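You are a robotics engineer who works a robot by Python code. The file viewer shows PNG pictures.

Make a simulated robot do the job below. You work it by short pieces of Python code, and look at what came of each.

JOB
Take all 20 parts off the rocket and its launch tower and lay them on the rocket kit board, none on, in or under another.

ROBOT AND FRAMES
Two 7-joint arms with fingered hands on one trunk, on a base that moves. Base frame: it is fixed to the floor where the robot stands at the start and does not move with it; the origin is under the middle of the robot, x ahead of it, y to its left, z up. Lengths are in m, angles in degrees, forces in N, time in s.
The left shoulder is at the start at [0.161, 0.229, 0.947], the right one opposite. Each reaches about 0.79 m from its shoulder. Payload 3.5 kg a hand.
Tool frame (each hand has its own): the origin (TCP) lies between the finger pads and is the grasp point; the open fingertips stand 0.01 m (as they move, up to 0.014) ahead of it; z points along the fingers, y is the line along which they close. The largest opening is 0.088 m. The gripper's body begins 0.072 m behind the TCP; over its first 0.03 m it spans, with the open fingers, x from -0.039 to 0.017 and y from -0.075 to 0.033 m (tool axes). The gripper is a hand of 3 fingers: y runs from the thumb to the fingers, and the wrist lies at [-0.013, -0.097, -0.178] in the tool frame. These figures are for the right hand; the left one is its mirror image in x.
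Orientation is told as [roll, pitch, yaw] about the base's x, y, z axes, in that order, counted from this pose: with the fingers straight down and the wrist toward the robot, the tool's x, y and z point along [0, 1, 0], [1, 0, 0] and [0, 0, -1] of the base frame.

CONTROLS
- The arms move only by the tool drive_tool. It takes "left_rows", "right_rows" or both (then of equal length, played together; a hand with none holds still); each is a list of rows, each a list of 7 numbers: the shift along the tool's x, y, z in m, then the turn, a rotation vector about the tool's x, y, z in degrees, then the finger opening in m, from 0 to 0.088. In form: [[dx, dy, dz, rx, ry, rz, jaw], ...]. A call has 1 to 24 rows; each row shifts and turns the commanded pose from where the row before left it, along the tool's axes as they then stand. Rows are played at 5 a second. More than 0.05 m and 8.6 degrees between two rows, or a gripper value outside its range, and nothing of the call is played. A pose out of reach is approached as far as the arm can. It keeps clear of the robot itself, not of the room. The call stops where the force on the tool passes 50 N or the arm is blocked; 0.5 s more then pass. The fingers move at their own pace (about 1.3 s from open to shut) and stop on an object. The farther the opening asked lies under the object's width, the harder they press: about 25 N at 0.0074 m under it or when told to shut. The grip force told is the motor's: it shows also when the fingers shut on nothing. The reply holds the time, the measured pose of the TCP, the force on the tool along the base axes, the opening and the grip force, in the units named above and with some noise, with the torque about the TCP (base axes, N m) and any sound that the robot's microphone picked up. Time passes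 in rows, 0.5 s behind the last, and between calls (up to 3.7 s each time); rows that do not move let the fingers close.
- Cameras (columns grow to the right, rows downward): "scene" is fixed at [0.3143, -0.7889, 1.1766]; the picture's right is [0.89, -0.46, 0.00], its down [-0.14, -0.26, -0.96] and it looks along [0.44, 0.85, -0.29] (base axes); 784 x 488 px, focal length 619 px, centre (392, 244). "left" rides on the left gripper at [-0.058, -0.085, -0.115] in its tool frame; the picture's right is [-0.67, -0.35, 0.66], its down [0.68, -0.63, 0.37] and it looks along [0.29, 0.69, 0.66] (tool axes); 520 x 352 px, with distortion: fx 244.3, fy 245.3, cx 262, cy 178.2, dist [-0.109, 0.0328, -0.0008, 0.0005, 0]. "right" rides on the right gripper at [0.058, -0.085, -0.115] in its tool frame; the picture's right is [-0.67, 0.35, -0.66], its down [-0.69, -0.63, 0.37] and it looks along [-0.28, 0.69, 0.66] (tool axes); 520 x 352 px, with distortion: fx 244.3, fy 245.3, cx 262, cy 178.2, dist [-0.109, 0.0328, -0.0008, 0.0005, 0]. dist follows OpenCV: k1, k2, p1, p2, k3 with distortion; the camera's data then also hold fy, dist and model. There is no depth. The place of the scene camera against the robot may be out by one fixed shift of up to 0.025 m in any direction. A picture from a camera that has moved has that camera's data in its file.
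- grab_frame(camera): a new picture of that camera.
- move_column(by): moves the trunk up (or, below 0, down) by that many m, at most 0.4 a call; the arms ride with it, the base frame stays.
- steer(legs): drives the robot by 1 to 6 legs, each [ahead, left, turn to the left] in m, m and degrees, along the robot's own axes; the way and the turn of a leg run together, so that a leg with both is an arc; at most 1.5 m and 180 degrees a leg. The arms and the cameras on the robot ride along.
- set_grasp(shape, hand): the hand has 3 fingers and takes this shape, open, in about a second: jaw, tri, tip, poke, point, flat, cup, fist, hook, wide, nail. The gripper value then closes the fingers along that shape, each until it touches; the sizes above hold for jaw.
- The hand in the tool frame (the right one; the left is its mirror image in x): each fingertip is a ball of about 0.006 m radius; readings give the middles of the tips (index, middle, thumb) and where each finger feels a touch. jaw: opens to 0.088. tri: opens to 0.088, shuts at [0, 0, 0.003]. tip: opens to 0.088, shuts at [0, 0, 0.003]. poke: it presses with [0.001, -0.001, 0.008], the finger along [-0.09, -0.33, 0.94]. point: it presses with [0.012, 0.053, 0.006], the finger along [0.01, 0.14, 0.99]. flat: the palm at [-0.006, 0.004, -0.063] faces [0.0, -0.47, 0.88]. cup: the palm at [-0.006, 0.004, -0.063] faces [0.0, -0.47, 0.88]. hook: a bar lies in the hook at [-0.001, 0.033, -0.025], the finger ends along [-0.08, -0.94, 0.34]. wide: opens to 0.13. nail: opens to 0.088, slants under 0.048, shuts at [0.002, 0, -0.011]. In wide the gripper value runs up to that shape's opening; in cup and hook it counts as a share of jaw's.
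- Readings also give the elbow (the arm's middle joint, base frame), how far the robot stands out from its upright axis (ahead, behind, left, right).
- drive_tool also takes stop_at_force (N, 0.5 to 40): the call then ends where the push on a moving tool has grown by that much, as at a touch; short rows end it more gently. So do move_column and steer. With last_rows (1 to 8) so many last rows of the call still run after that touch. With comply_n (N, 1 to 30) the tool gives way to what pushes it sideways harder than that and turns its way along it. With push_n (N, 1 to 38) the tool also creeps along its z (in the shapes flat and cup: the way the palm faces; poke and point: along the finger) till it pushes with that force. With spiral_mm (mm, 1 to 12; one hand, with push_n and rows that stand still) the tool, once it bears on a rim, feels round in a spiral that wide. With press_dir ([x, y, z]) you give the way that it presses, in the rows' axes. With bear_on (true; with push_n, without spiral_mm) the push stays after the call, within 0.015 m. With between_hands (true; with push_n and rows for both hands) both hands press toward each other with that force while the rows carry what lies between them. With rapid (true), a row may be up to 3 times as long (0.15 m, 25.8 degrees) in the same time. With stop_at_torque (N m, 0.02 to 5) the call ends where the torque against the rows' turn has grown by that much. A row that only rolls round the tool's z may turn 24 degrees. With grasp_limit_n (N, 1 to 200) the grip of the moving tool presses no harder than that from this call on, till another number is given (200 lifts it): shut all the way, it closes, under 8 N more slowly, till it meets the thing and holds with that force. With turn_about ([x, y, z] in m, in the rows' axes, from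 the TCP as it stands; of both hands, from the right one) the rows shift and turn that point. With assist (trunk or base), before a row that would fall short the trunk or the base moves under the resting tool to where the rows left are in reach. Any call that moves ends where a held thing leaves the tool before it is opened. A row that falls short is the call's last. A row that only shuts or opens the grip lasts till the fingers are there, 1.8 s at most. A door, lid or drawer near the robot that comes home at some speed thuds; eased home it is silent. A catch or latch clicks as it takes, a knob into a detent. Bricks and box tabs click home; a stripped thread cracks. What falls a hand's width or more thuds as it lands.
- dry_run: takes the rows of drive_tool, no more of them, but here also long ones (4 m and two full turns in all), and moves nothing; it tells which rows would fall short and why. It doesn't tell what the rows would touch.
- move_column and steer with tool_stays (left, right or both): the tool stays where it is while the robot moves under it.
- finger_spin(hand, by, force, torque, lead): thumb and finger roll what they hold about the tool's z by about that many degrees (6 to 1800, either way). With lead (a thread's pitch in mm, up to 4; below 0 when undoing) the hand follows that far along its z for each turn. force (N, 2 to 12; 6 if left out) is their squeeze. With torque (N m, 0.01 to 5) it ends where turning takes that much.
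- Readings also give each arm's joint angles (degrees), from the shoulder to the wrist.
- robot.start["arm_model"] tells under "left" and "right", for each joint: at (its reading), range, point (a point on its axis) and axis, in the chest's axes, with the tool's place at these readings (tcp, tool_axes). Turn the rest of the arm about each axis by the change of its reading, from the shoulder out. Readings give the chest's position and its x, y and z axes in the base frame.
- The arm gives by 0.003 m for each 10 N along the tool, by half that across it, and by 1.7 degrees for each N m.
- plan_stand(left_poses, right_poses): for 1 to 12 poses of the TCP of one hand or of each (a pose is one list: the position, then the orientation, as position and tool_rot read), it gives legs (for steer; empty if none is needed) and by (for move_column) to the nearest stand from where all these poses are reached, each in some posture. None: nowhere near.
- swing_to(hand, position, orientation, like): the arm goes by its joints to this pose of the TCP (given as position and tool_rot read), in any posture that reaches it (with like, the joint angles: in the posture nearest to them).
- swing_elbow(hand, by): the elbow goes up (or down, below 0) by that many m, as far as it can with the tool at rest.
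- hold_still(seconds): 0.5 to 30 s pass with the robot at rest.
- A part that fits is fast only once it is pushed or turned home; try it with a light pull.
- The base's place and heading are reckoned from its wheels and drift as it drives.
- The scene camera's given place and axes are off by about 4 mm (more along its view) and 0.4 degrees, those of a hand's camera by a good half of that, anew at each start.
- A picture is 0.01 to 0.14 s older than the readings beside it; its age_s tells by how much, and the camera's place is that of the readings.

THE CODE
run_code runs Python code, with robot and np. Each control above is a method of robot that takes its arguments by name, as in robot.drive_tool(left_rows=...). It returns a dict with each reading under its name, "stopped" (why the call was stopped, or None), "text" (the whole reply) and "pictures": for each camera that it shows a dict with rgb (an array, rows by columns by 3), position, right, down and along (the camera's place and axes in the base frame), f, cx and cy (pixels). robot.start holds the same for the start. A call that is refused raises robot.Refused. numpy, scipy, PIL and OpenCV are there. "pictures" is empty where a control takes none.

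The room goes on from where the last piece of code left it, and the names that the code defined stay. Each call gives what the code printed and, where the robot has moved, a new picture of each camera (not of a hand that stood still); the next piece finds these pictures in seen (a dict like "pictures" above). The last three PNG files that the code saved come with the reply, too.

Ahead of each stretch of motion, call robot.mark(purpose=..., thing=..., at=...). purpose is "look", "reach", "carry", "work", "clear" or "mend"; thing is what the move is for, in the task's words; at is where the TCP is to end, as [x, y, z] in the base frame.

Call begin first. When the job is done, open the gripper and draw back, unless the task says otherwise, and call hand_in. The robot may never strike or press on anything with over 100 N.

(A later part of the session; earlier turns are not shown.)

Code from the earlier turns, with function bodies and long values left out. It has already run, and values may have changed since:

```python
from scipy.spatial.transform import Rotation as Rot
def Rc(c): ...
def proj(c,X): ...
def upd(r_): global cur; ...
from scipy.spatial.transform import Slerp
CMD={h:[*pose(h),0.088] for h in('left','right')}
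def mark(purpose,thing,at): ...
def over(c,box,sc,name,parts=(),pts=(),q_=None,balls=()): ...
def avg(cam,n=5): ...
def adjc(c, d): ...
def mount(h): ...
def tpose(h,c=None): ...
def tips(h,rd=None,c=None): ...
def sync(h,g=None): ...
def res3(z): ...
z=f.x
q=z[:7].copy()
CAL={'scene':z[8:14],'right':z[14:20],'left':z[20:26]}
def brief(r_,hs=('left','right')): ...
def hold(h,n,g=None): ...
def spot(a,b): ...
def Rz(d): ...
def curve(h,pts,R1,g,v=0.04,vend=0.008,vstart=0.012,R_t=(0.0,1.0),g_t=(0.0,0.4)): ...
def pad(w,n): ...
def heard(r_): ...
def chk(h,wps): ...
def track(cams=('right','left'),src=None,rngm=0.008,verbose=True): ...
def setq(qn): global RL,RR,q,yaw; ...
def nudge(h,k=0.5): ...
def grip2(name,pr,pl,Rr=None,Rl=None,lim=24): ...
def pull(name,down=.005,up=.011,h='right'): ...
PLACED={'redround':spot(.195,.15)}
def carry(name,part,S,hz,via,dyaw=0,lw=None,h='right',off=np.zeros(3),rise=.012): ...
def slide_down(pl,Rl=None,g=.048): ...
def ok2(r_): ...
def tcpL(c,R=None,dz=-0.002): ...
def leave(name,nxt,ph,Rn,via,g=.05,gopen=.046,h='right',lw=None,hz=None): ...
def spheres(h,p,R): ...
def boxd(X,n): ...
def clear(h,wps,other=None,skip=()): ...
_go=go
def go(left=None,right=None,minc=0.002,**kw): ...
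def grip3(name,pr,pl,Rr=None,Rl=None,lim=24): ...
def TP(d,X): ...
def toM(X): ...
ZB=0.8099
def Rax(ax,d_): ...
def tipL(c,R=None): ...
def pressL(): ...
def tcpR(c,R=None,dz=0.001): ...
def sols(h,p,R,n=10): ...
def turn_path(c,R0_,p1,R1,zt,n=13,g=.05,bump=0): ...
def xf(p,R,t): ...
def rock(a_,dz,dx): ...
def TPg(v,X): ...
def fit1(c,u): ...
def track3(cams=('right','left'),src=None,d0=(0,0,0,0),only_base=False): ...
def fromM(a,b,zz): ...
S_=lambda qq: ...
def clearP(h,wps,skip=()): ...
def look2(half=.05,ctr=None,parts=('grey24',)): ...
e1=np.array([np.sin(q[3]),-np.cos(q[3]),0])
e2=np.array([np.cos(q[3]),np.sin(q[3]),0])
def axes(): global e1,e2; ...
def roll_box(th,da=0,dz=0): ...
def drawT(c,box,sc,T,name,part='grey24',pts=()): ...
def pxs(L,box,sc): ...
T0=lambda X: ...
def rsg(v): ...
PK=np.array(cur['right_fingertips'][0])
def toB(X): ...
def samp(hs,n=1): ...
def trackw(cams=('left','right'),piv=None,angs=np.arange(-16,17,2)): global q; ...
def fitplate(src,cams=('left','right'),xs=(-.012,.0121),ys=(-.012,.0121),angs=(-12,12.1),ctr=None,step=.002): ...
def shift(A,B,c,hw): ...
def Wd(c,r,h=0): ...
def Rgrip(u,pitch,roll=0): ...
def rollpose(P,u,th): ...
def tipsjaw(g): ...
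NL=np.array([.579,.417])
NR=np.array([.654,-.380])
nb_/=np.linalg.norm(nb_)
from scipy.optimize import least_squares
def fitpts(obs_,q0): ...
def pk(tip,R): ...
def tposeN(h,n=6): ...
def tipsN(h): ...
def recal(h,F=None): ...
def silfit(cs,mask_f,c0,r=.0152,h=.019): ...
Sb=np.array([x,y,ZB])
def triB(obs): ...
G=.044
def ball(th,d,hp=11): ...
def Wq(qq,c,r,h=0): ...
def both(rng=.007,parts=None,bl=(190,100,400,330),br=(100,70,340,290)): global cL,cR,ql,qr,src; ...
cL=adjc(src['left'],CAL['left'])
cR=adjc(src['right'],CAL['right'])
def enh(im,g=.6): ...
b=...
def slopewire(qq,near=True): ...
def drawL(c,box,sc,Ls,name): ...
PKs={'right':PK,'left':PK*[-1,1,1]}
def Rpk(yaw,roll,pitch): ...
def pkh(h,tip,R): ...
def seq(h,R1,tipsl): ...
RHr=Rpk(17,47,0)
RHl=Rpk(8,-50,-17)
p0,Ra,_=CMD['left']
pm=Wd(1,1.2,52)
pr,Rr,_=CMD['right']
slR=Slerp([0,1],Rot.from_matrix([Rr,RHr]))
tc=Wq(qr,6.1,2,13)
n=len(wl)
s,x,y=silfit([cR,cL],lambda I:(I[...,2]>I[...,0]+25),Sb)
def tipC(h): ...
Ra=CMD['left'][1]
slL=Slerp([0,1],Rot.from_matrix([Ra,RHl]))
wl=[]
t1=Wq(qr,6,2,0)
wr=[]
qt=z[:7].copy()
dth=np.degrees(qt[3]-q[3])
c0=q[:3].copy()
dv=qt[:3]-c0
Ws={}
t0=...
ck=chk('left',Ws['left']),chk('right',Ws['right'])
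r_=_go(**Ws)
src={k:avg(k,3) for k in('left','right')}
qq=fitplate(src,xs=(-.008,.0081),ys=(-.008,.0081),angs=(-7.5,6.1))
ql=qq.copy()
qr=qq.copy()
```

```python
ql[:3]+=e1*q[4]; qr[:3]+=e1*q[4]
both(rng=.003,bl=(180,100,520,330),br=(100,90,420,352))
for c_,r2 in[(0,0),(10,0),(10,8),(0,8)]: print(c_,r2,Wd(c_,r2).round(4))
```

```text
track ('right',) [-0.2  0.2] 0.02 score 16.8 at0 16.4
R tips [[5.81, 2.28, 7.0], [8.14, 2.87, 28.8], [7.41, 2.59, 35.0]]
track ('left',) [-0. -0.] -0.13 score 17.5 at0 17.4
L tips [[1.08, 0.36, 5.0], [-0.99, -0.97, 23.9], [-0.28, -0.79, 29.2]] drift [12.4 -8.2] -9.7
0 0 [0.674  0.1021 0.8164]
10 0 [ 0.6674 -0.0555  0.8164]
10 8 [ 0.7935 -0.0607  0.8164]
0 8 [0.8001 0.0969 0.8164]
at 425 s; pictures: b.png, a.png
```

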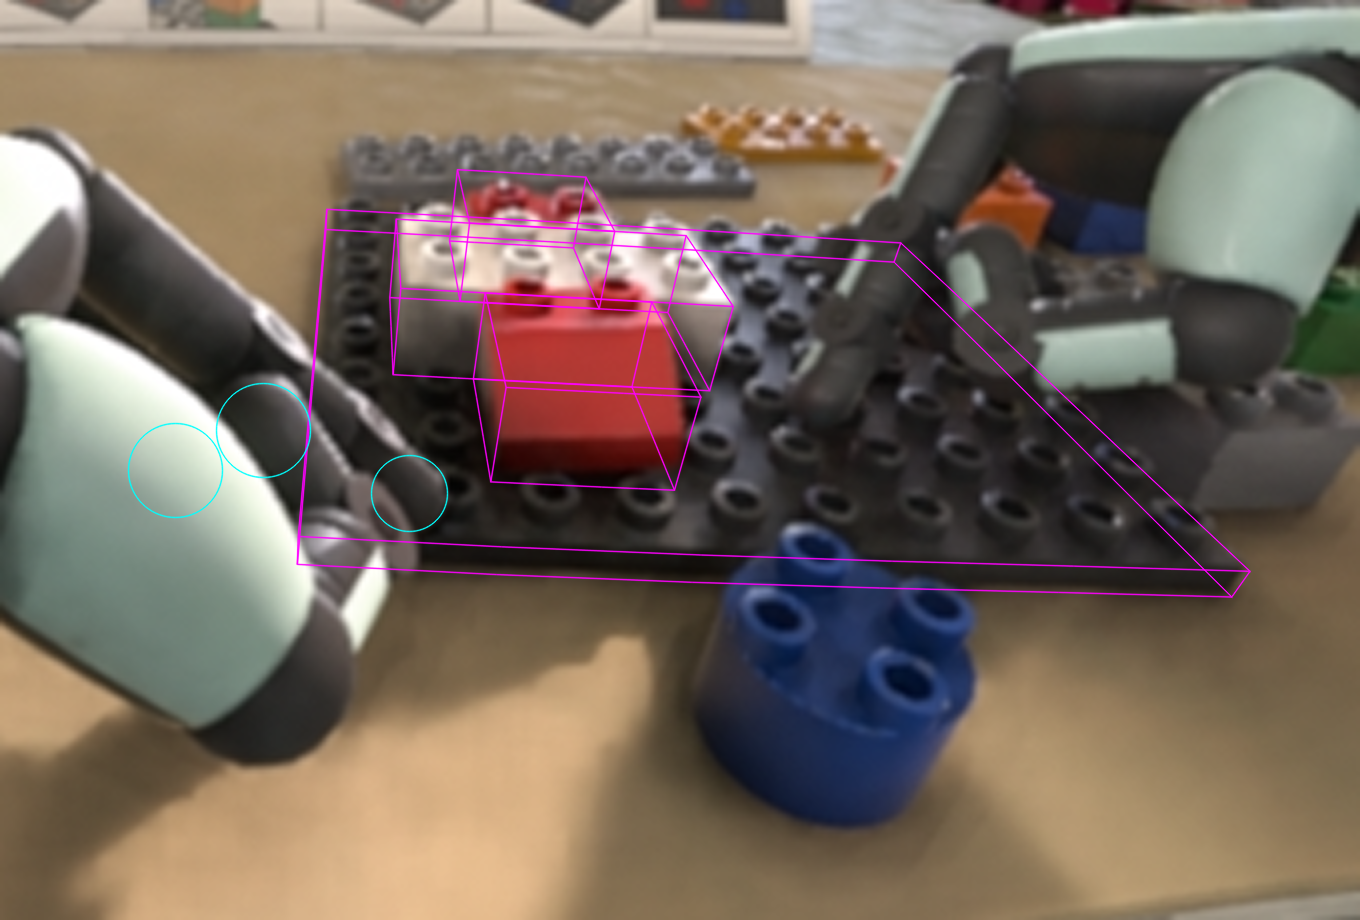

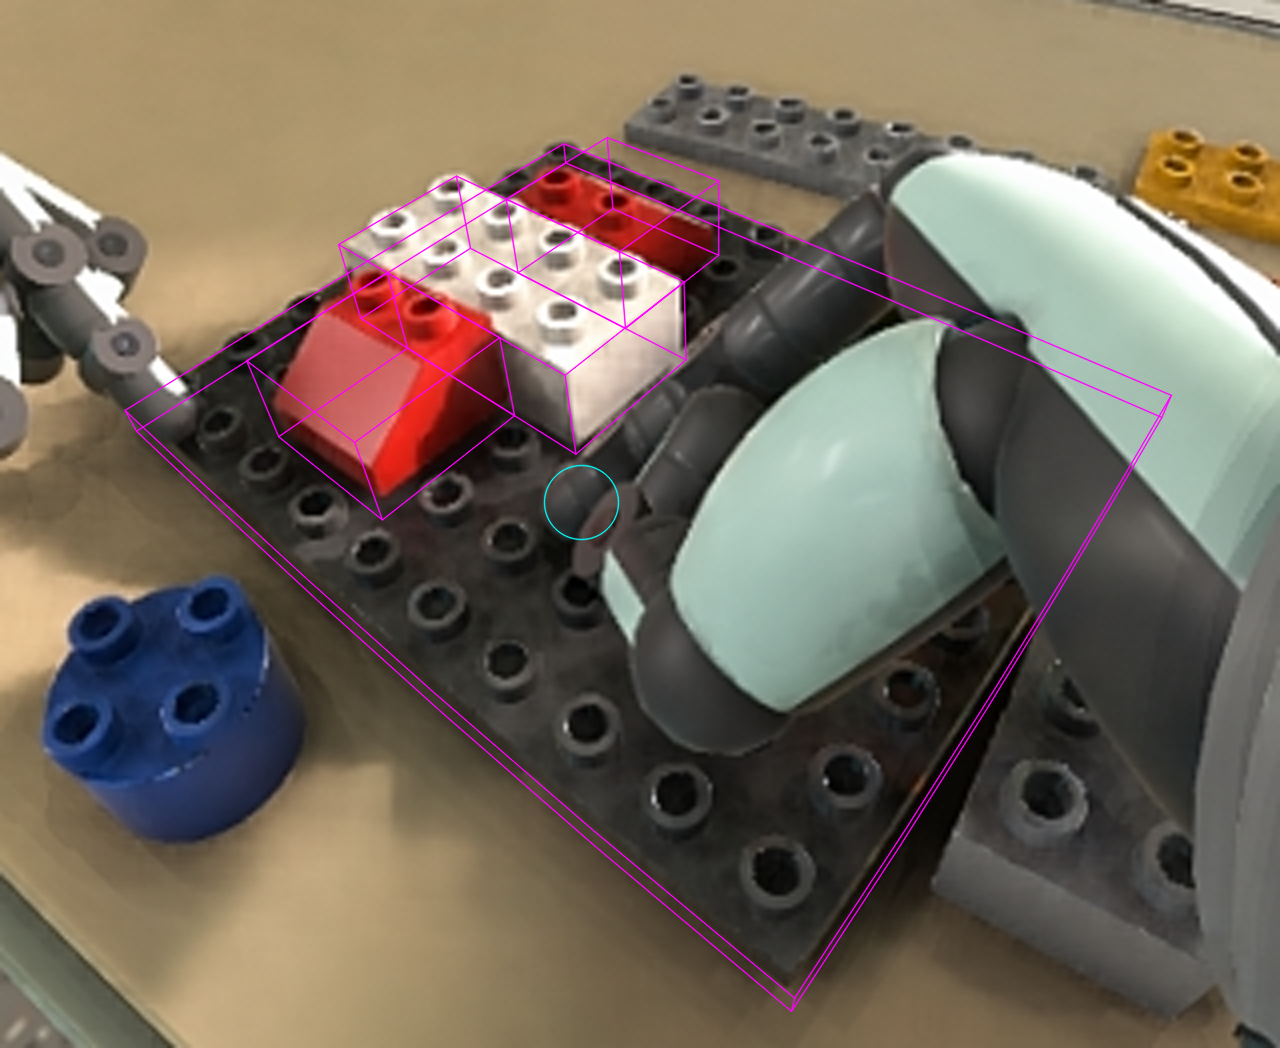

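```python
t0=tipC('left'); t1=Wq(ql,1.5,2.33,12); RHl=CMD['left'][1]; wl=[]
for t,h in[(0,9),(.15,13),(.5,13.5),(.85,12.5),(1,11.5),(1,11.5),(1,11.5)]:
    tp=t0+(t1-t0)*t; tp[2]=q[2]+h*1e-3; wl.append((pkh('left',tp,RHl),RHl,0,.0499))
t0=tipC('right'); tm=tipsN('right')[0]; t1=Wq(qr,5.92,2.02,0)-(tm-t0)*[1,1,0]; wr=[]
for t,h in[(.6,5.5),(1,4),(1,1),(1,-3),(1,-6),(1,-6),(1,-6)]:
    tp=t0+(t1-t0)*t; tp[2]=q[2]+h*1e-3; wr.append((pkh('right',tp,RHr),RHr,0,.0499))
ck=chk('left',wl),chk('right',wr); print(ck); assert '!' not in ck[0]+ck[1]
mark('reach','near red slope',wl[-1][0])
r_=_go(left=wl,right=wr)
both(rng=.004,bl=(200,130,440,300),br=(120,110,320,280))
```

```text
([29, 29, 31, 33, 34, 34, 34], [37, 37, 37, 37, 38, 38, 38])
t 427.6 stopped: None ['left_mean force: [-0.03, 0.25, -0.03]', 'right_mean force: [5.23, -2.57, 22.86]']
  l [0.7087 0.0796 0.8278] [-51.1 -10.8  20.9] F [0.2, 0.2, -0.5] M [0.0, 0.01, -0.02] gap 0.0003 grip 0.0 err [ 0.3 -0.7 -0.3]
  r [ 7.067e-01 -2.000e-04  8.199e-01] [47.4 -0.6 16.9] F [6.9, -6.4, 31.5] M [0.7, -0.24, -0.27] gap 0.0001 grip 0.0 err [5.3 0.5 9. ]
track ('right',) [1.4 0.5] 0.1 score 13.3 at0 10.2
R tips [[6.11, 2.14, 3.6], [8.35, 2.79, 24.4], [7.63, 2.51, 30.7]]
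track ('left',) [0.3 0.4] -0.32 score 22.2 at0 20.8
L tips [[1.55, 2.3, 10.5], [-0.52, 0.98, 30.5], [0.19, 1.16, 35.8]] drift [12.7 -7.9] -10.0
at 428 s; pictures: scene, right, left, b.png, a.png
```

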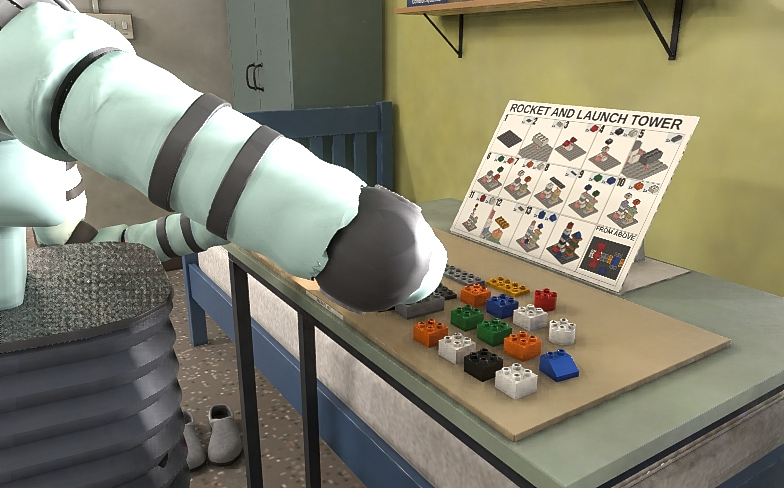

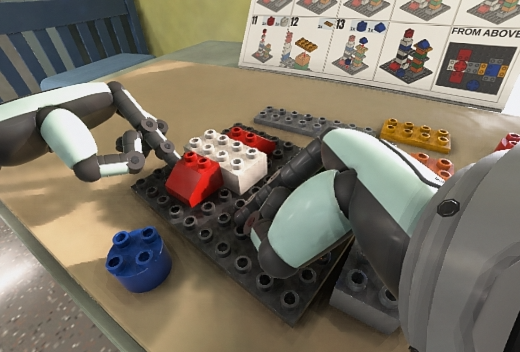

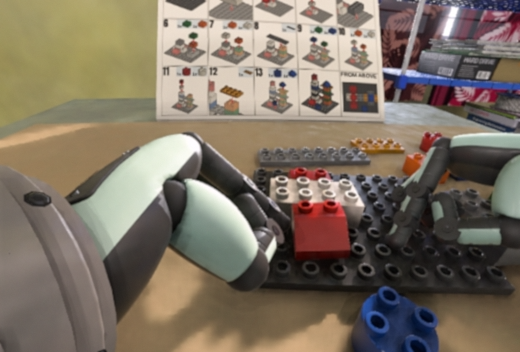

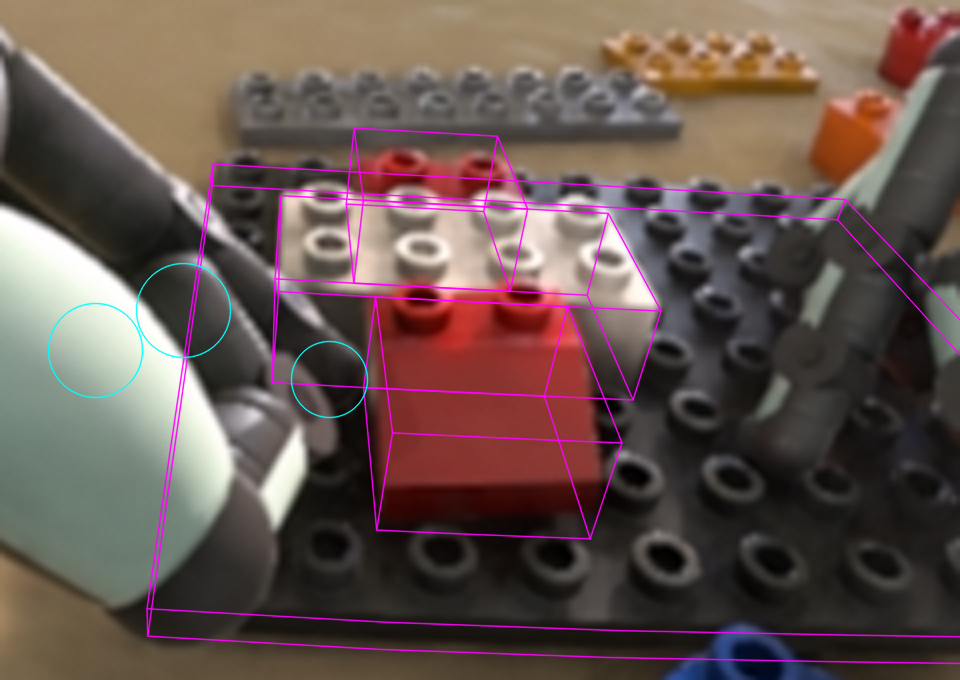

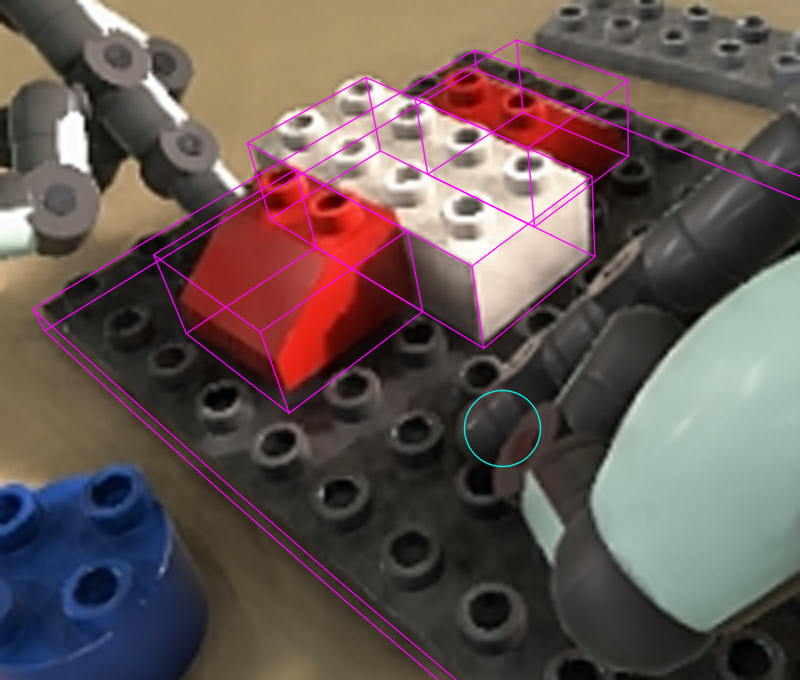

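```python
pl,Rl,_=CMD['left']; pl=pl.copy(); pr,Rr,_=CMD['right']; pr=pr.copy()
wl=[(pl+e1*a*1e-3+[0,0,b*1e-3],Rl,0,.0499) for a,b in[(1,0),(6,0),(10,0),(10.5,0),(11,10),(14,20),(16,23),(16,23)]]
wr=[(pr+np.array([x,y,-d])*1e-3,Rr,0,.0499) for x,y,d in[(3,0,1),(3.5,1.5,2),(3.5,3,2),(3.5,3,2),(3.5,3,2),(3.5,2,2),(3.5,1,1),(3,0,-2)]]
mark('work','near red slope, lever it off its studs',wl[-1][0])
r_=_go(left=wl,right=wr)
both(rng=.007,bl=(200,130,440,320),br=(120,110,320,280))
```

```text
t 429.5 stopped: None ['right_touch: [[-0.002, 0.001, 0.0068], -, -]']
  l [0.7088 0.0644 0.8514] [-51.  -10.8  20.8] F [0.0, -0.6, -0.1] M [0.01, -0.04, 0.0] gap 0.0003 grip 0.1 err [1.2 0.1 0.3]
  r [ 0.709  -0.      0.8203] [47.4 -0.5 17. ] F [3.4, 1.4, 9.9] M [-0.42, 0.15, 0.17] gap 0.0001 grip 0.1 err [4.6 0.7 7.4]
track ('right',) [ 0.4 -1. ] 0.09 score 13.9 at0 9.9
R tips [[6.02, 2.26, 3.9], [8.26, 2.91, 24.8], [7.54, 2.63, 31.1]]
track ('left',) [ 1.9 -1.5] -0.2 score 22.3 at0 4.6
L tips [[2.46, 2.3, 35.3], [0.37, 0.9, 54.2], [1.07, 1.08, 59.4]] drift [14.5 -9.4] -10.2
at 429 s; pictures: scene, left, b.png, a.png
```

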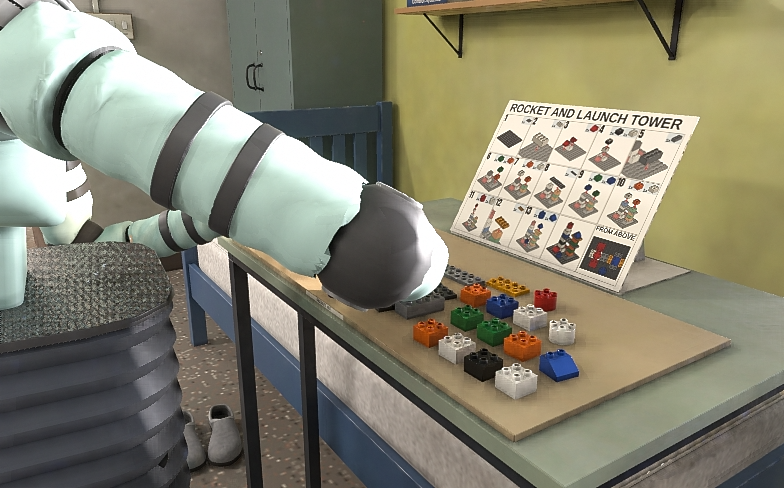

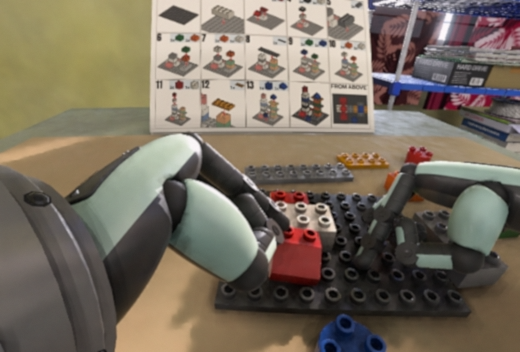

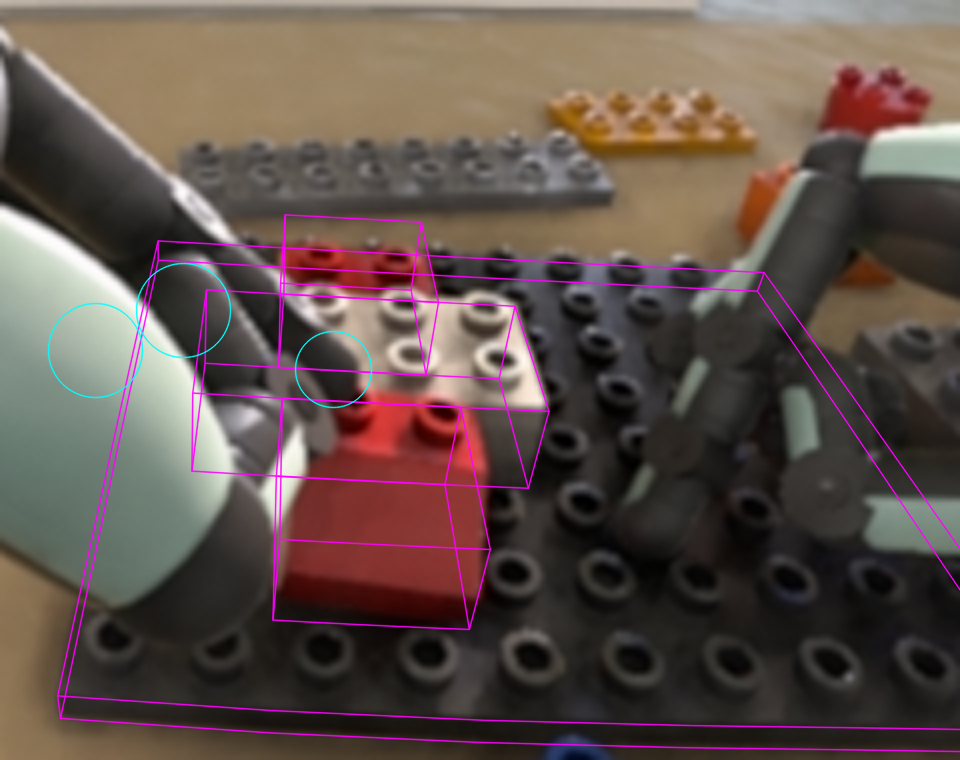

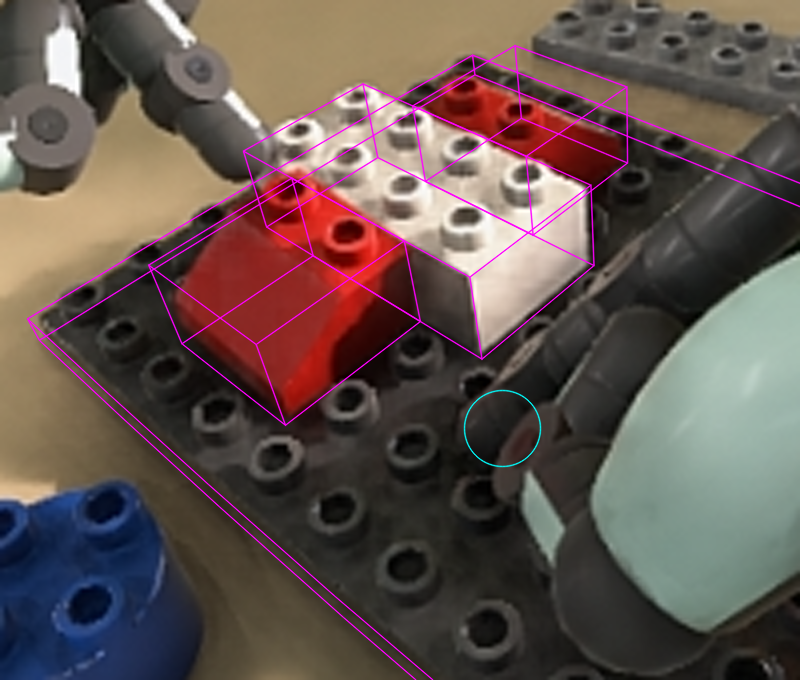

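```python
t0=tipC('left'); t1=Wq(ql,1.45,2.2,12.5); wl=[]
for t,h in[(.35,33),(.85,28),(1,20),(1,14),(1,12.5)]:
    tp=t0+(t1-t0)*t; tp[2]=q[2]+h*1e-3; wl.append((pkh('left',tp,RHl),RHl,0,.0499))
wl+=[(pkh('left',Wq(ql,1.72,2.2,12.5),RHl),RHl,0,.0499)]+[(pkh('left',Wq(ql,1.86,2.2,12.5),RHl),RHl,0,.0499)]*3
RHr2=Rpk(14,49,0); slR=Slerp([0,1],Rot.from_matrix([RHr,RHr2])); t0=tipC('right'); t1=Wq(qr,4.65,2.08,11.5); wr=[]
for t,h in[(0,4),(0.05,11),(.4,13),(.85,12),(1,11.5)]:
    R1=slR(t).as_matrix(); tp=t0+(t1-t0)*t; tp[2]=q[2]+h*1e-3; wr.append((pkh('right',tp,R1),R1,0,.0499))
wr+=[(pkh('right',Wq(qr,4.35,2.08,11.5),RHr2),RHr2,0,.0499)]+[(pkh('right',Wq(qr,4.2,2.08,11.5),RHr2),RHr2,0,.0499)]*3
ck=chk('left',wl),chk('right',wr); print(ck,clear('right',wr,wl,skip=('rednear',)),clearP('right',wr)); assert '!' not in ck[0]+ck[1]
mark('reach','near red slope',wl[-1][0])
r_=_go(left=wl,right=wr)
both(rng=.005,bl=(200,130,440,320),br=(120,110,320,280))
```

```text
([31, 31, 33, 34, 34, 34, 34, 34, 34], [38, 37, 34, 30, 29, 28, 27, 27, 27]) ((np.float64(0.017), 'base', 7, 0), (np.float64(0.091), 'hand', [0, 0], 6)) (np.float64(0.01), 'grey24', 2, 0)
t 431.4 stopped: None ['left_mean force: [-0.54, 1.1, 0.19]', 'right_mean force: [0.35, -1.49, 0.06]']
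  l [0.7107 0.0735 0.8311] [-51.1 -10.9  20.9] F [-1.0, 2.5, 0.7] M [0.0, 0.0, 0.04] gap 0.0003 grip 0.1 err [ 2.  -0.3  2. ]
  r [0.7098 0.0266 0.8299] [49.  -0.1 14.1] F [0.2, -2.5, -0.2] M [-0.03, 0.0, -0.03] gap 0.0001 grip 0.0 err [ 3.2 -0.8  1.6]
track ('right',) [0.4 2.2] -0.28 score 19.2 at0 4.5
R tips [[4.38, 2.3, 12.0], [6.78, 2.79, 33.5], [6.05, 2.55, 40.1]]
track ('left',) [-0.   0.5] -0.18 score 20.7 at0 20.5
L tips [[1.91, 2.38, 15.0], [-0.18, 0.97, 33.8], [0.53, 1.15, 39.1]] drift [14.5 -8.9] -10.4
at 431 s; pictures: scene, right, left, b.png, a.png
```

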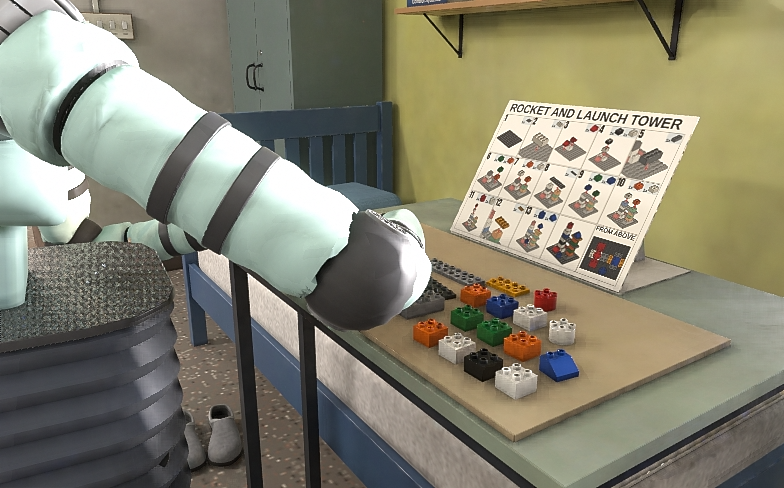

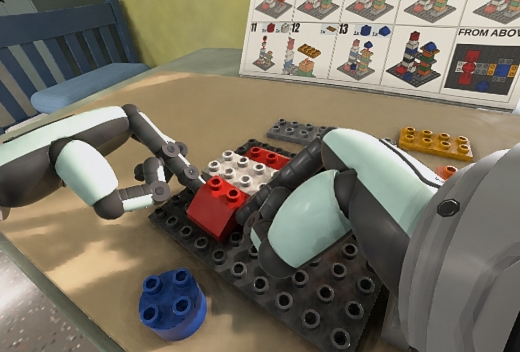

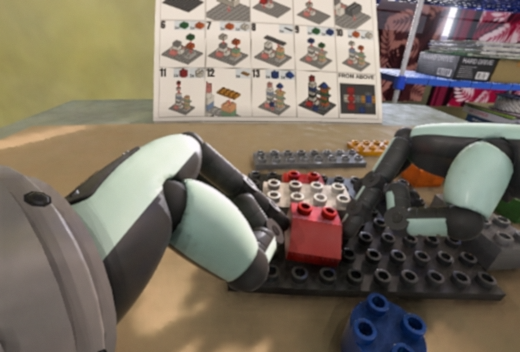

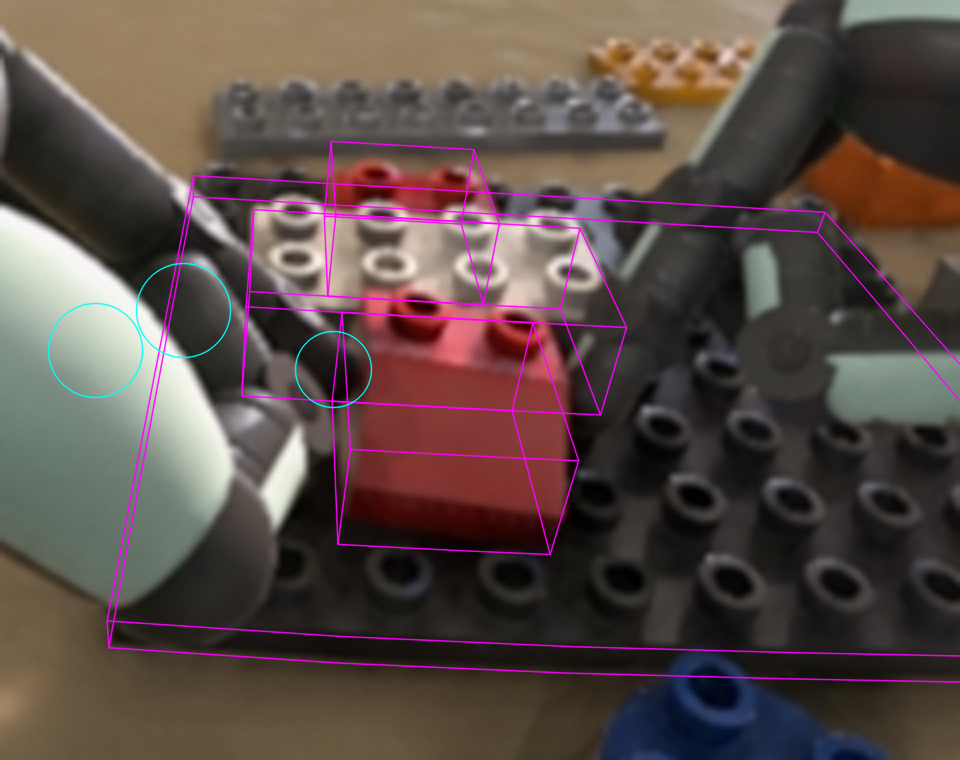

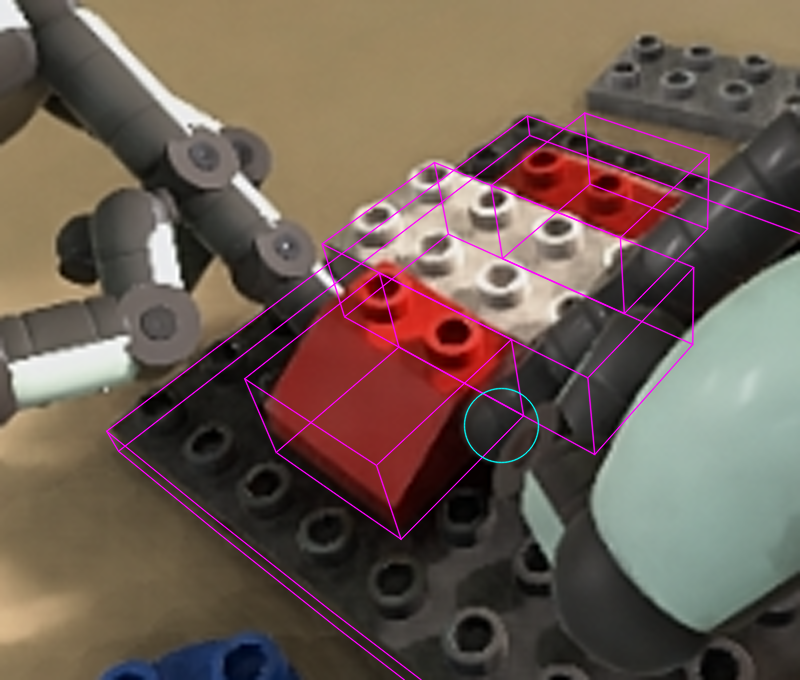

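```python
tl0=tipC('left'); tr0=tipC('right'); RHr3=Rpk(20,46,0); slR=Slerp([0,1],Rot.from_matrix([RHr2,RHr3]))
wl=[];wr=[]
for up,lf,nr,t in[(.5,0,0,0),(11,0,1,0),(13,16,6,.2),(12,50,14,.6),(6,74,19,.9),(-3,80,20,1),(-6.5,80,20,1)]:
    d=(np.array([0,0,up])-e1*lf-e2*nr)*1e-3; R1=slR(t).as_matrix()
    wl.append((pkh('left',tl0+d+e1*.0012-[0,0,.0015],RHl),RHl,0,.0499)); wr.append((pkh('right',tr0+d-e1*.0018,R1),R1,0,.0499))
ck=chk('left',wl),chk('right',wr); print(ck,clear('right',wr,wl,skip=('rednear',)),clearP('right',wr),clear('left',wl,wr,skip=('rednear',))); assert '!' not in ck[0]+ck[1]
b,_=clear('right',wr,wl,skip=('rednear',)); assert b[0]>.002
mark('carry','near red slope',wl[-1][0])
r_=_go(left=wl,right=wr)
both(rng=.005,bl=(200,130,520,320),br=(120,110,420,300))
```

```text
([34, 32, 31, 29, 29, 31, 31], [27, 26, 24, 22, 22, 23, 23]) ((np.float64(-0.0), 'white24', 7, 6), (np.float64(0.089), 'hand', [0, 0], 1)) (np.float64(0.018), 'grey24', 2, 0) ((np.float64(0.023), 'board', 2, 6), (np.float64(0.089), 'hand', [0, 0], 1))
Traceback (most recent call last):
  File "code219", line 7, in <module>
    b,_=clear('right',wr,wl,skip=('rednear',)); assert b[0]>.002
                                                       ^^^^^^^^^
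AssertionError
at 431 s; pictures: none, as the robot has not moved
```

```python
def hop(pts,Rend,sq=(.0012,.0018),dzl=0):
    tl0=tipC('left'); tr0=tipC('right'); slR=Slerp([0,1],Rot.from_matrix([CMD['right'][1],Rend])); Rl=CMD['left'][1]; wl=[];wr=[]
    for up,lf,nr,t in pts:
        d=(np.array([0,0,up])-e1*lf-e2*nr)*1e-3; R1=slR(t).as_matrix()
        wl.append((pkh('left',tl0+d+e1*sq[0]+[0,0,dzl],Rl),Rl,0,.0499)); wr.append((pkh('right',tr0+d-e1*sq[1],R1),R1,0,.0499))
    return wl,wr
wl,wr=hop([(.5,0,0,0),(11,0,1,0),(13,16,6,.2),(12,50,15,.55),(6,74,21,.85),(-3,80,22,1),(-6.5,80,22,1)],Rpk(21,40,0),dzl=-.0015)
ck=chk('left',wl),chk('right',wr); b,_=clear('right',wr,wl,skip=('rednear',)); print(ck,b); assert '!' not in ck[0]+ck[1] and b[0]>.003
mark('carry','near red slope',wl[-1][0])
r_=_go(left=wl,right=wr)
both(rng=.005,bl=(200,130,520,320),br=(120,110,420,300))
```

```text
([34, 32, 31, 29, 29, 30, 31], [27, 26, 23, 19, 17, 18, 18]) (np.float64(0.005), 'white24', 7, 6)
t 433.1 stopped: None []
  l [0.6901 0.1532 0.8202] [-51.  -10.8  20.9] F [-0.4, 0.3, 0.5] M [0.01, -0.01, -0.02] gap 0.0003 grip 0.0 err [-0.9 -0.4 -0.9]
  r [0.691  0.1108 0.8277] [39.7 -1.  20.7] F [-0.1, -8.2, 17.6] M [0.02, -0.72, -0.33] gap 0.0001 grip 0.0 err [1.6 0.3 5.5]
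track ('right',) [ 0.7 -1. ] 4.48 score 3.3 at0 1.2
R tips [[-1.15, 1.2, 10.5], [1.08, 1.63, 37.2], [0.22, 1.43, 41.2]]
track ('left',) [ 1.2 -1.8] -0.37 score 3.9 at0 2.3
L tips [[-3.15, 0.67, 4.1], [-5.23, -0.75, 22.9], [-4.53, -0.57, 28.2]] drift [ 15.8 -10.7] -10.8
at 433 s; pictures: scene, right, left, b.png, a.png
```

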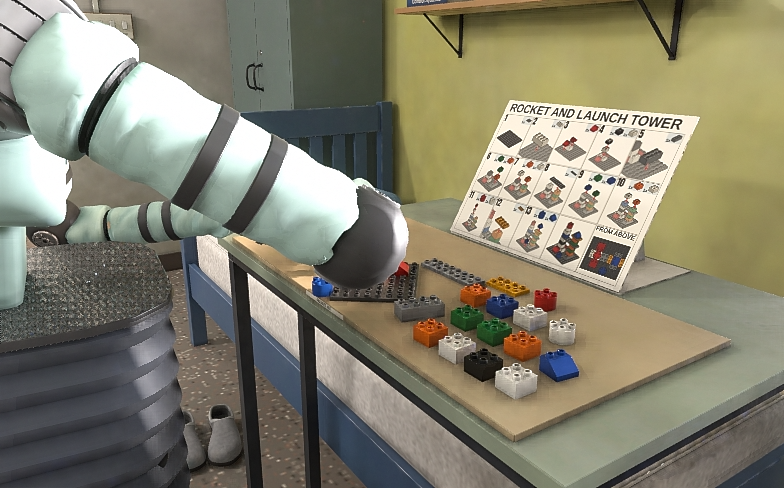

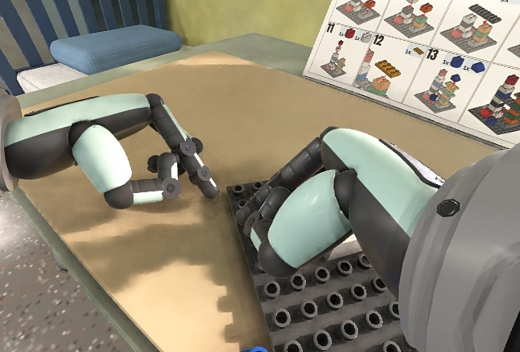

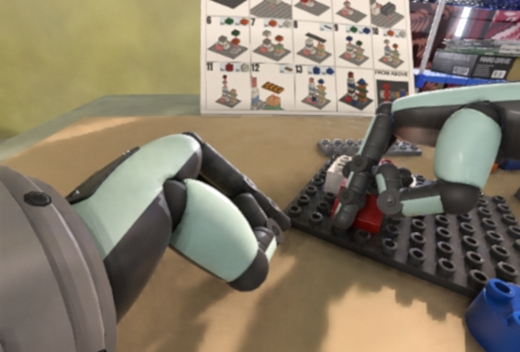

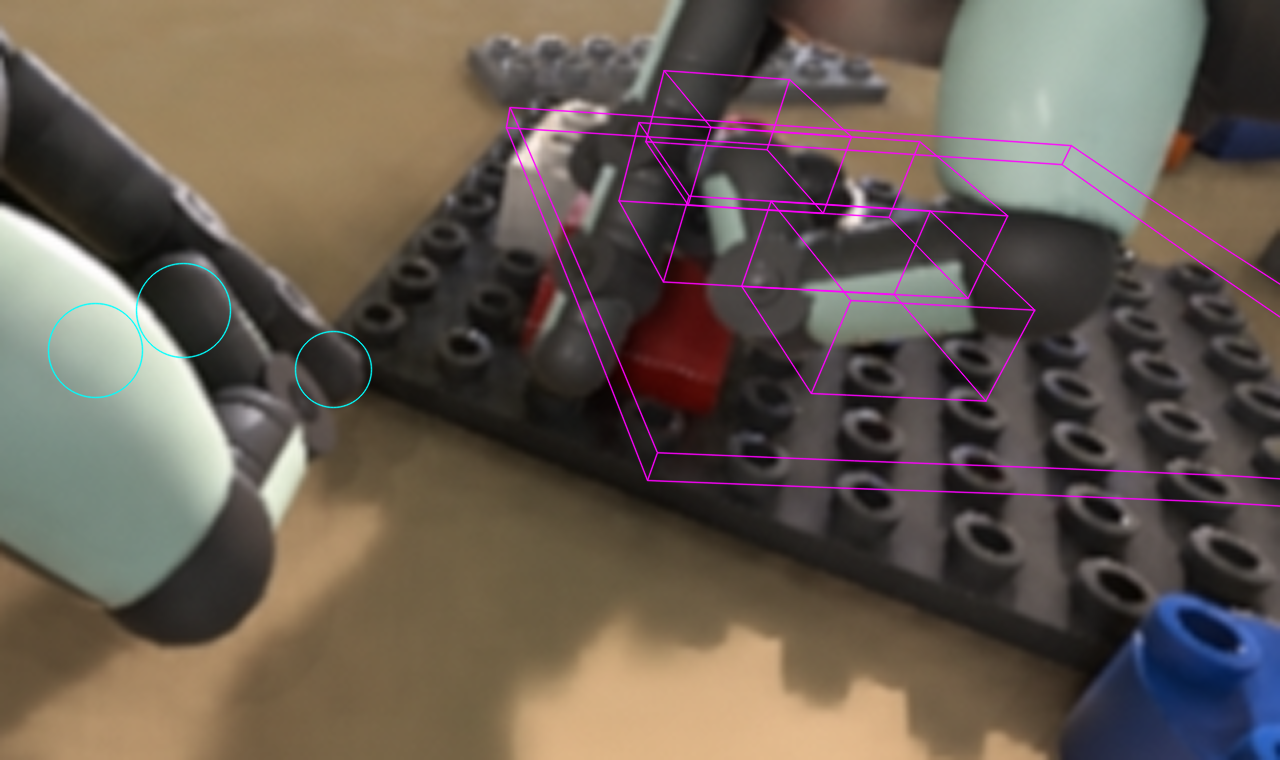

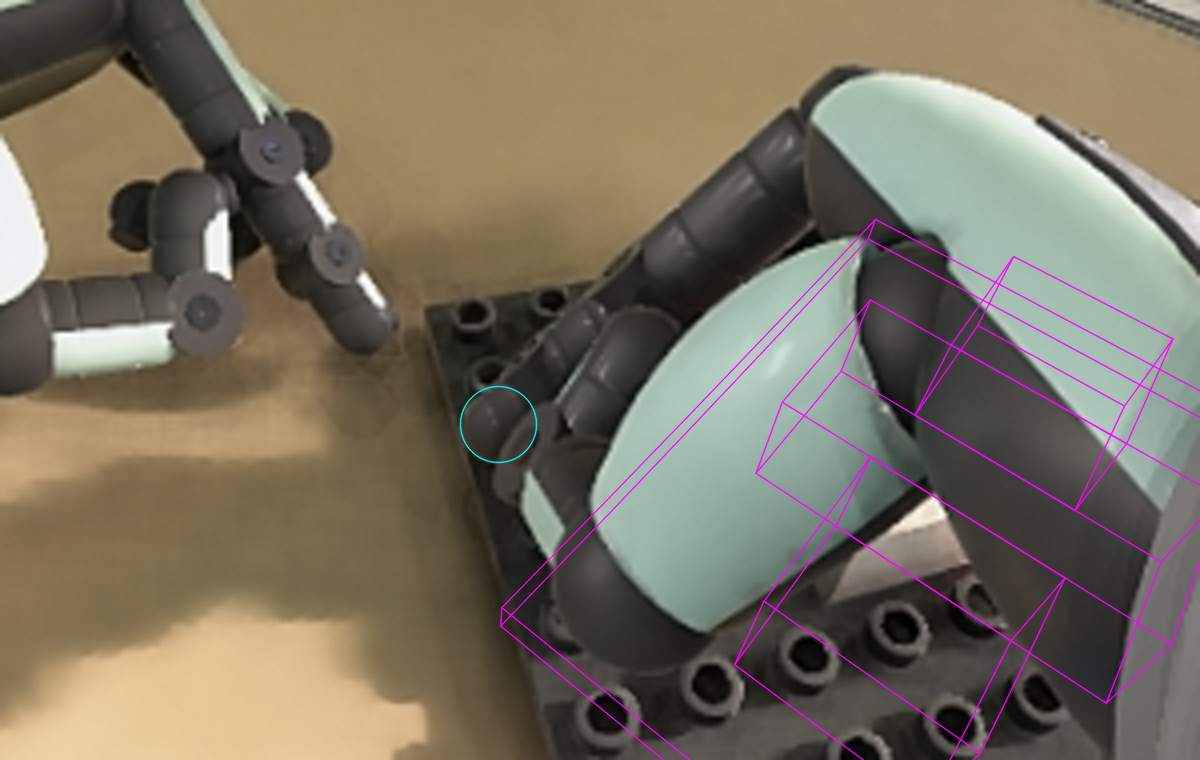

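```python
src={k:avg(k,5) for k in('left','right','scene')}
cL=adjc(src['left'],CAL['left']); cR=adjc(src['right'],CAL['right']); cS=adjc(src['scene'],CAL['scene'])
q0=q.copy(); q0[1]+=.05; q0[3]-=.4
qq=fitpts([(cL,.5,.5,4.6,(382+800,316+520),4),(cL,1.5,.5,4.6,(465+800,345+520),4),(cR,.5,.5,4.6,(474+480,313+440),4),(cR,.5,1.5,4.6,(550+480,299+440),4),(cL,4.5,.5,4.6,(757+800,452+520),4),(cL,7.5,.5,4.6,(1112+800,585+520),4)],q0)
ql=qq.copy(); qr=qq.copy()
setq(qq); axes(); print(q[:2]-z[:2],np.degrees(q[3]-z[3]))
edge=[np.r_[NL+(NR-NL)*t,ZB] for t in np.linspace(.3,.7,21)]
over(cS,(280,235,460,335),7,'/tmp/c.png',parts=('base','white24','rednear','redfar'),pts=edge)
over(cL,(240,130,520,352),4,'/tmp/b.png',parts=('base','white24','rednear'),pts=edge)
over(cR,(180,130,420,352),4,'/tmp/a.png',parts=('base','white24','rednear'),pts=edge)
```

```text
res [-0.9 -2.7 -0.3 -1.9 -1.9 -2.  -0.6 -1.5  0.6 -0.8  3.3 -0. ]
[-0.00438669  0.02204938] -40.15458720469332
at 433 s; pictures: c.png, b.png, a.png
```

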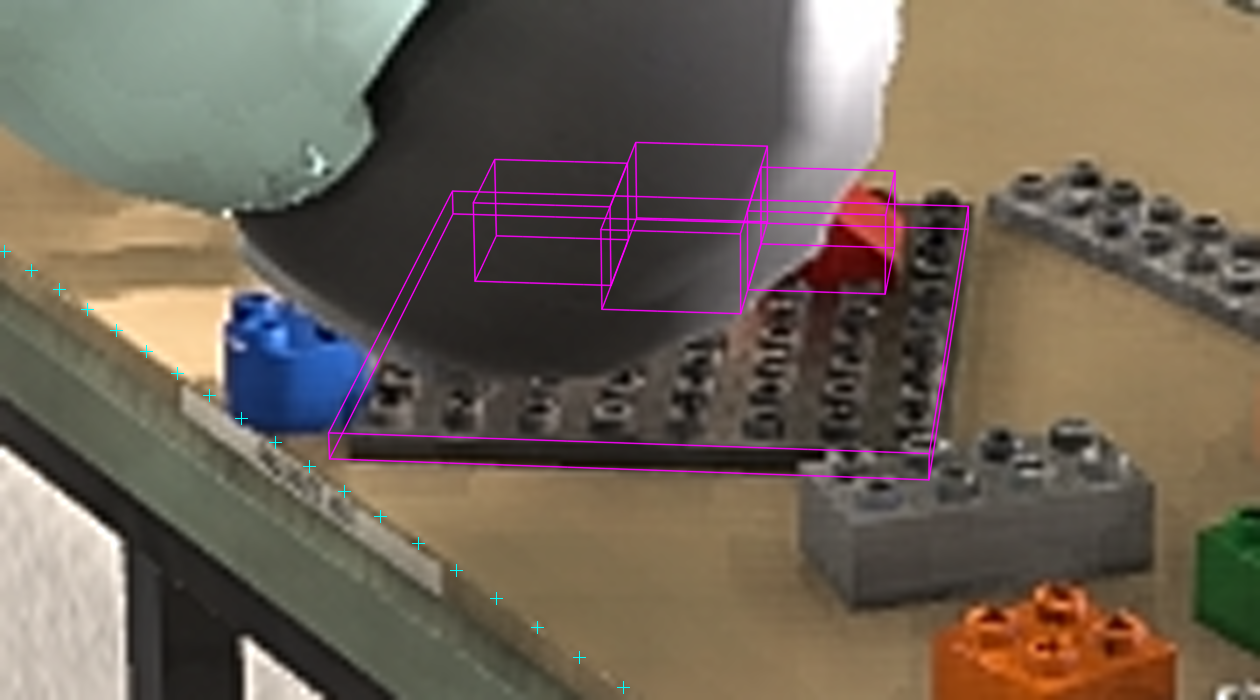

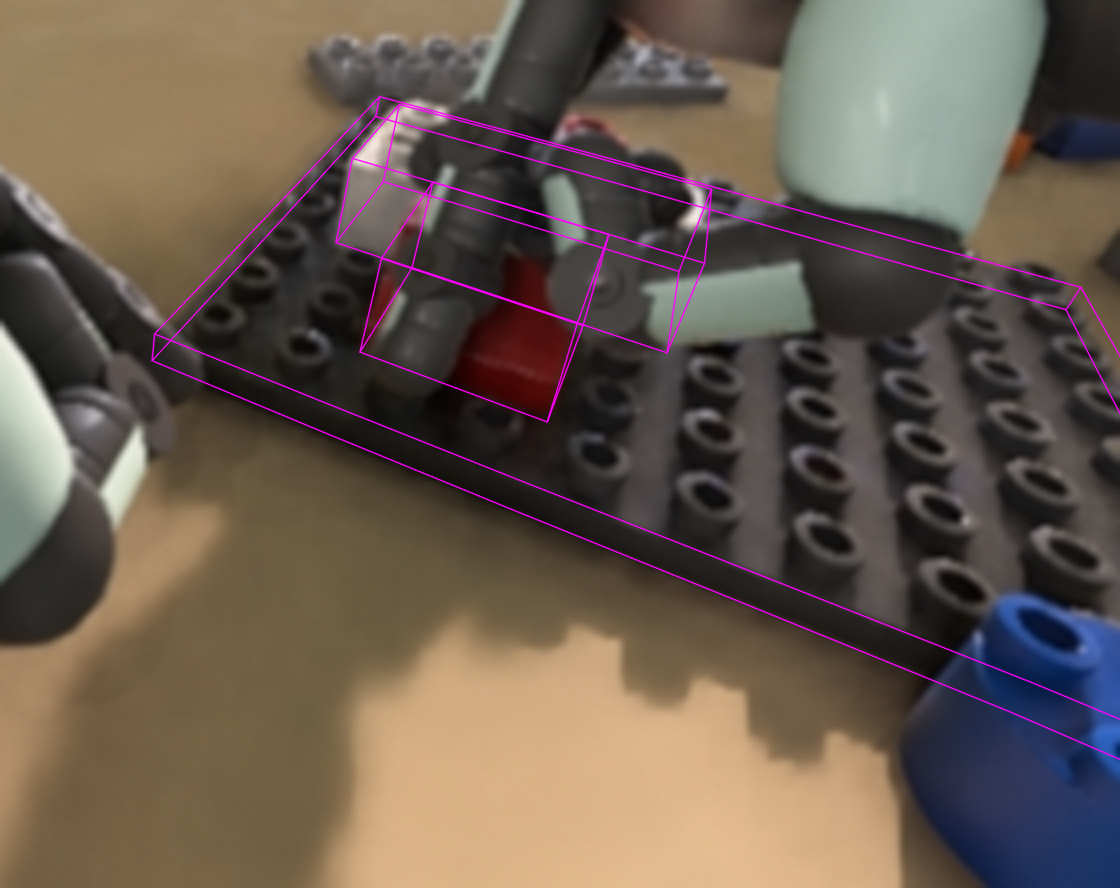

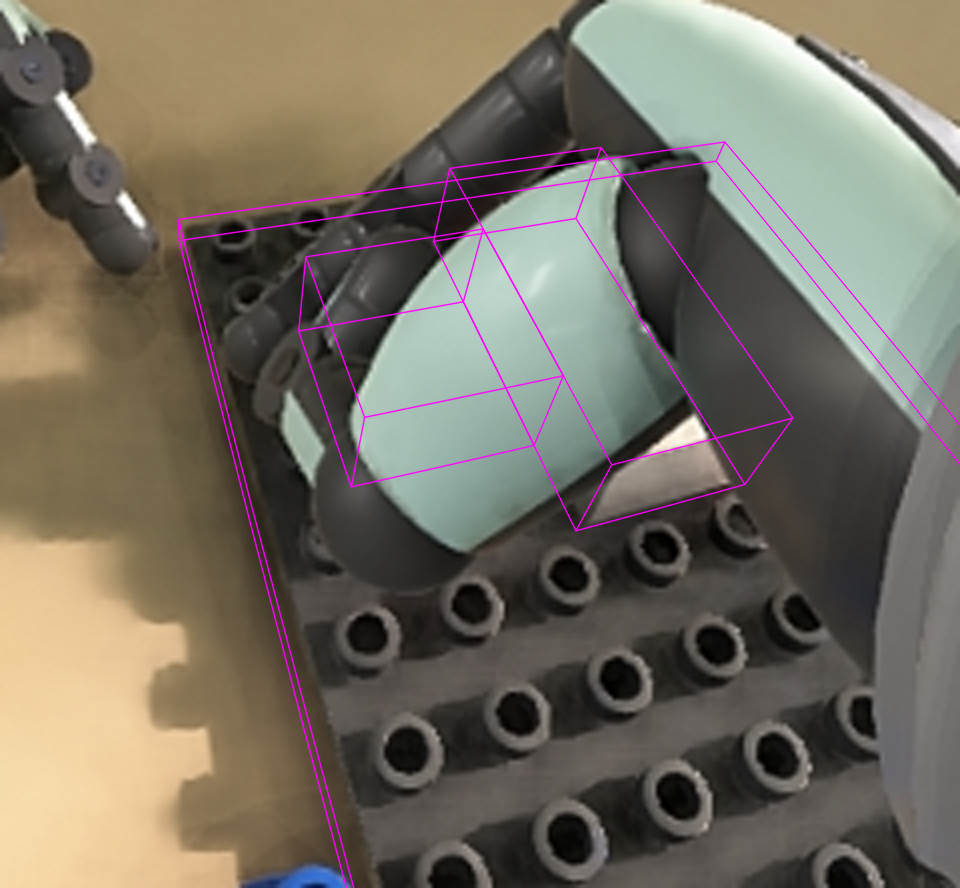

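```python
s,x,y=silfit([cS,cL],lambda I:(I[...,2]>I[...,0]+25),np.array([.632,.03,0])); print('round',s,x,y,(np.array([x,y])-NL)@nb_)
Sb=np.array([x,y,ZB]); PLACED['blueround']=Sb
ql=track(('left',),src,rngm=.004); qr=track(('right',),src,rngm=.004); setq(ql); axes()
print(q[:2]-z[:2],np.degrees(q[3]-z[3]),toB(tipsN('left'))[0]); setq(qr); axes(); print(toB(tipsN('right'))[0]); setq(ql); axes()
def back(c,uv,zz):
    m=least_squares(lambda x:proj(c,np.r_[x,zz])[0]-uv,[.7,0]); return m.x
for uv in[(800,468),(853,525),(1152,490)]: print(uv,back(cS,(np.array(uv)+.5)/7-.5+[280,235],ZB+.0191).round(4))
for uv in[(857,606),(1152,565)]: print(uv,back(cS,(np.array(uv)+.5)/7-.5+[280,235],ZB).round(4))
for c_,r2 in[(0,0),(10,0),(10,8),(0,8)]: print(c_,r2,Wd(c_,r2).round(4))
ring=[Sb+[.0152*np.cos(t),.0152*np.sin(t),0] for t in np.linspace(0,6.28,16)]
over(cS,(295,260,375,320),12,'/tmp/c.png',pts=edge+ring); over(cL,(420,240,520,352),8,'/tmp/b.png',pts=edge+ring)
```

```text
code192:11: RuntimeWarning: invalid value encountered in divide
  m=np.zeros(M.shape,np.uint8); cv2.fillConvexPoly(m,cv2.convexHull(np.round(proj(c,X)).astype(np.int32)),1); s+=(M&(m>0)).sum()/m.sum()
round nan 0.612 0.009999999999999998 -0.005276563108659745
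track ('left',) [-1.3  2.2] 1.29 score 17.9 at0 5.3
track ('right',) [ 1.2 -0.1] 1.7 score 11.9 at0 7.4
[-0.00569232  0.02420166] -38.866267562475215 [ 0.55 -0.46  4.1 ]
[ 2.52  0.38 10.5 ]
(800, 468) [ 0.6857 -0.0712]
(853, 525) [ 0.6814 -0.1011]
(1152, 490) [ 0.7414 -0.113 ]
(857, 606) [ 0.6845 -0.0972]
(1152, 565) [ 0.7457 -0.1071]
0 0 [0.7032 0.1533 0.8164]
10 0 [0.6207 0.0189 0.8164]
10 8 [ 0.7282 -0.0471  0.8164]
0 8 [0.8107 0.0873 0.8164]
at 433 s; pictures: c.png, b.png
```

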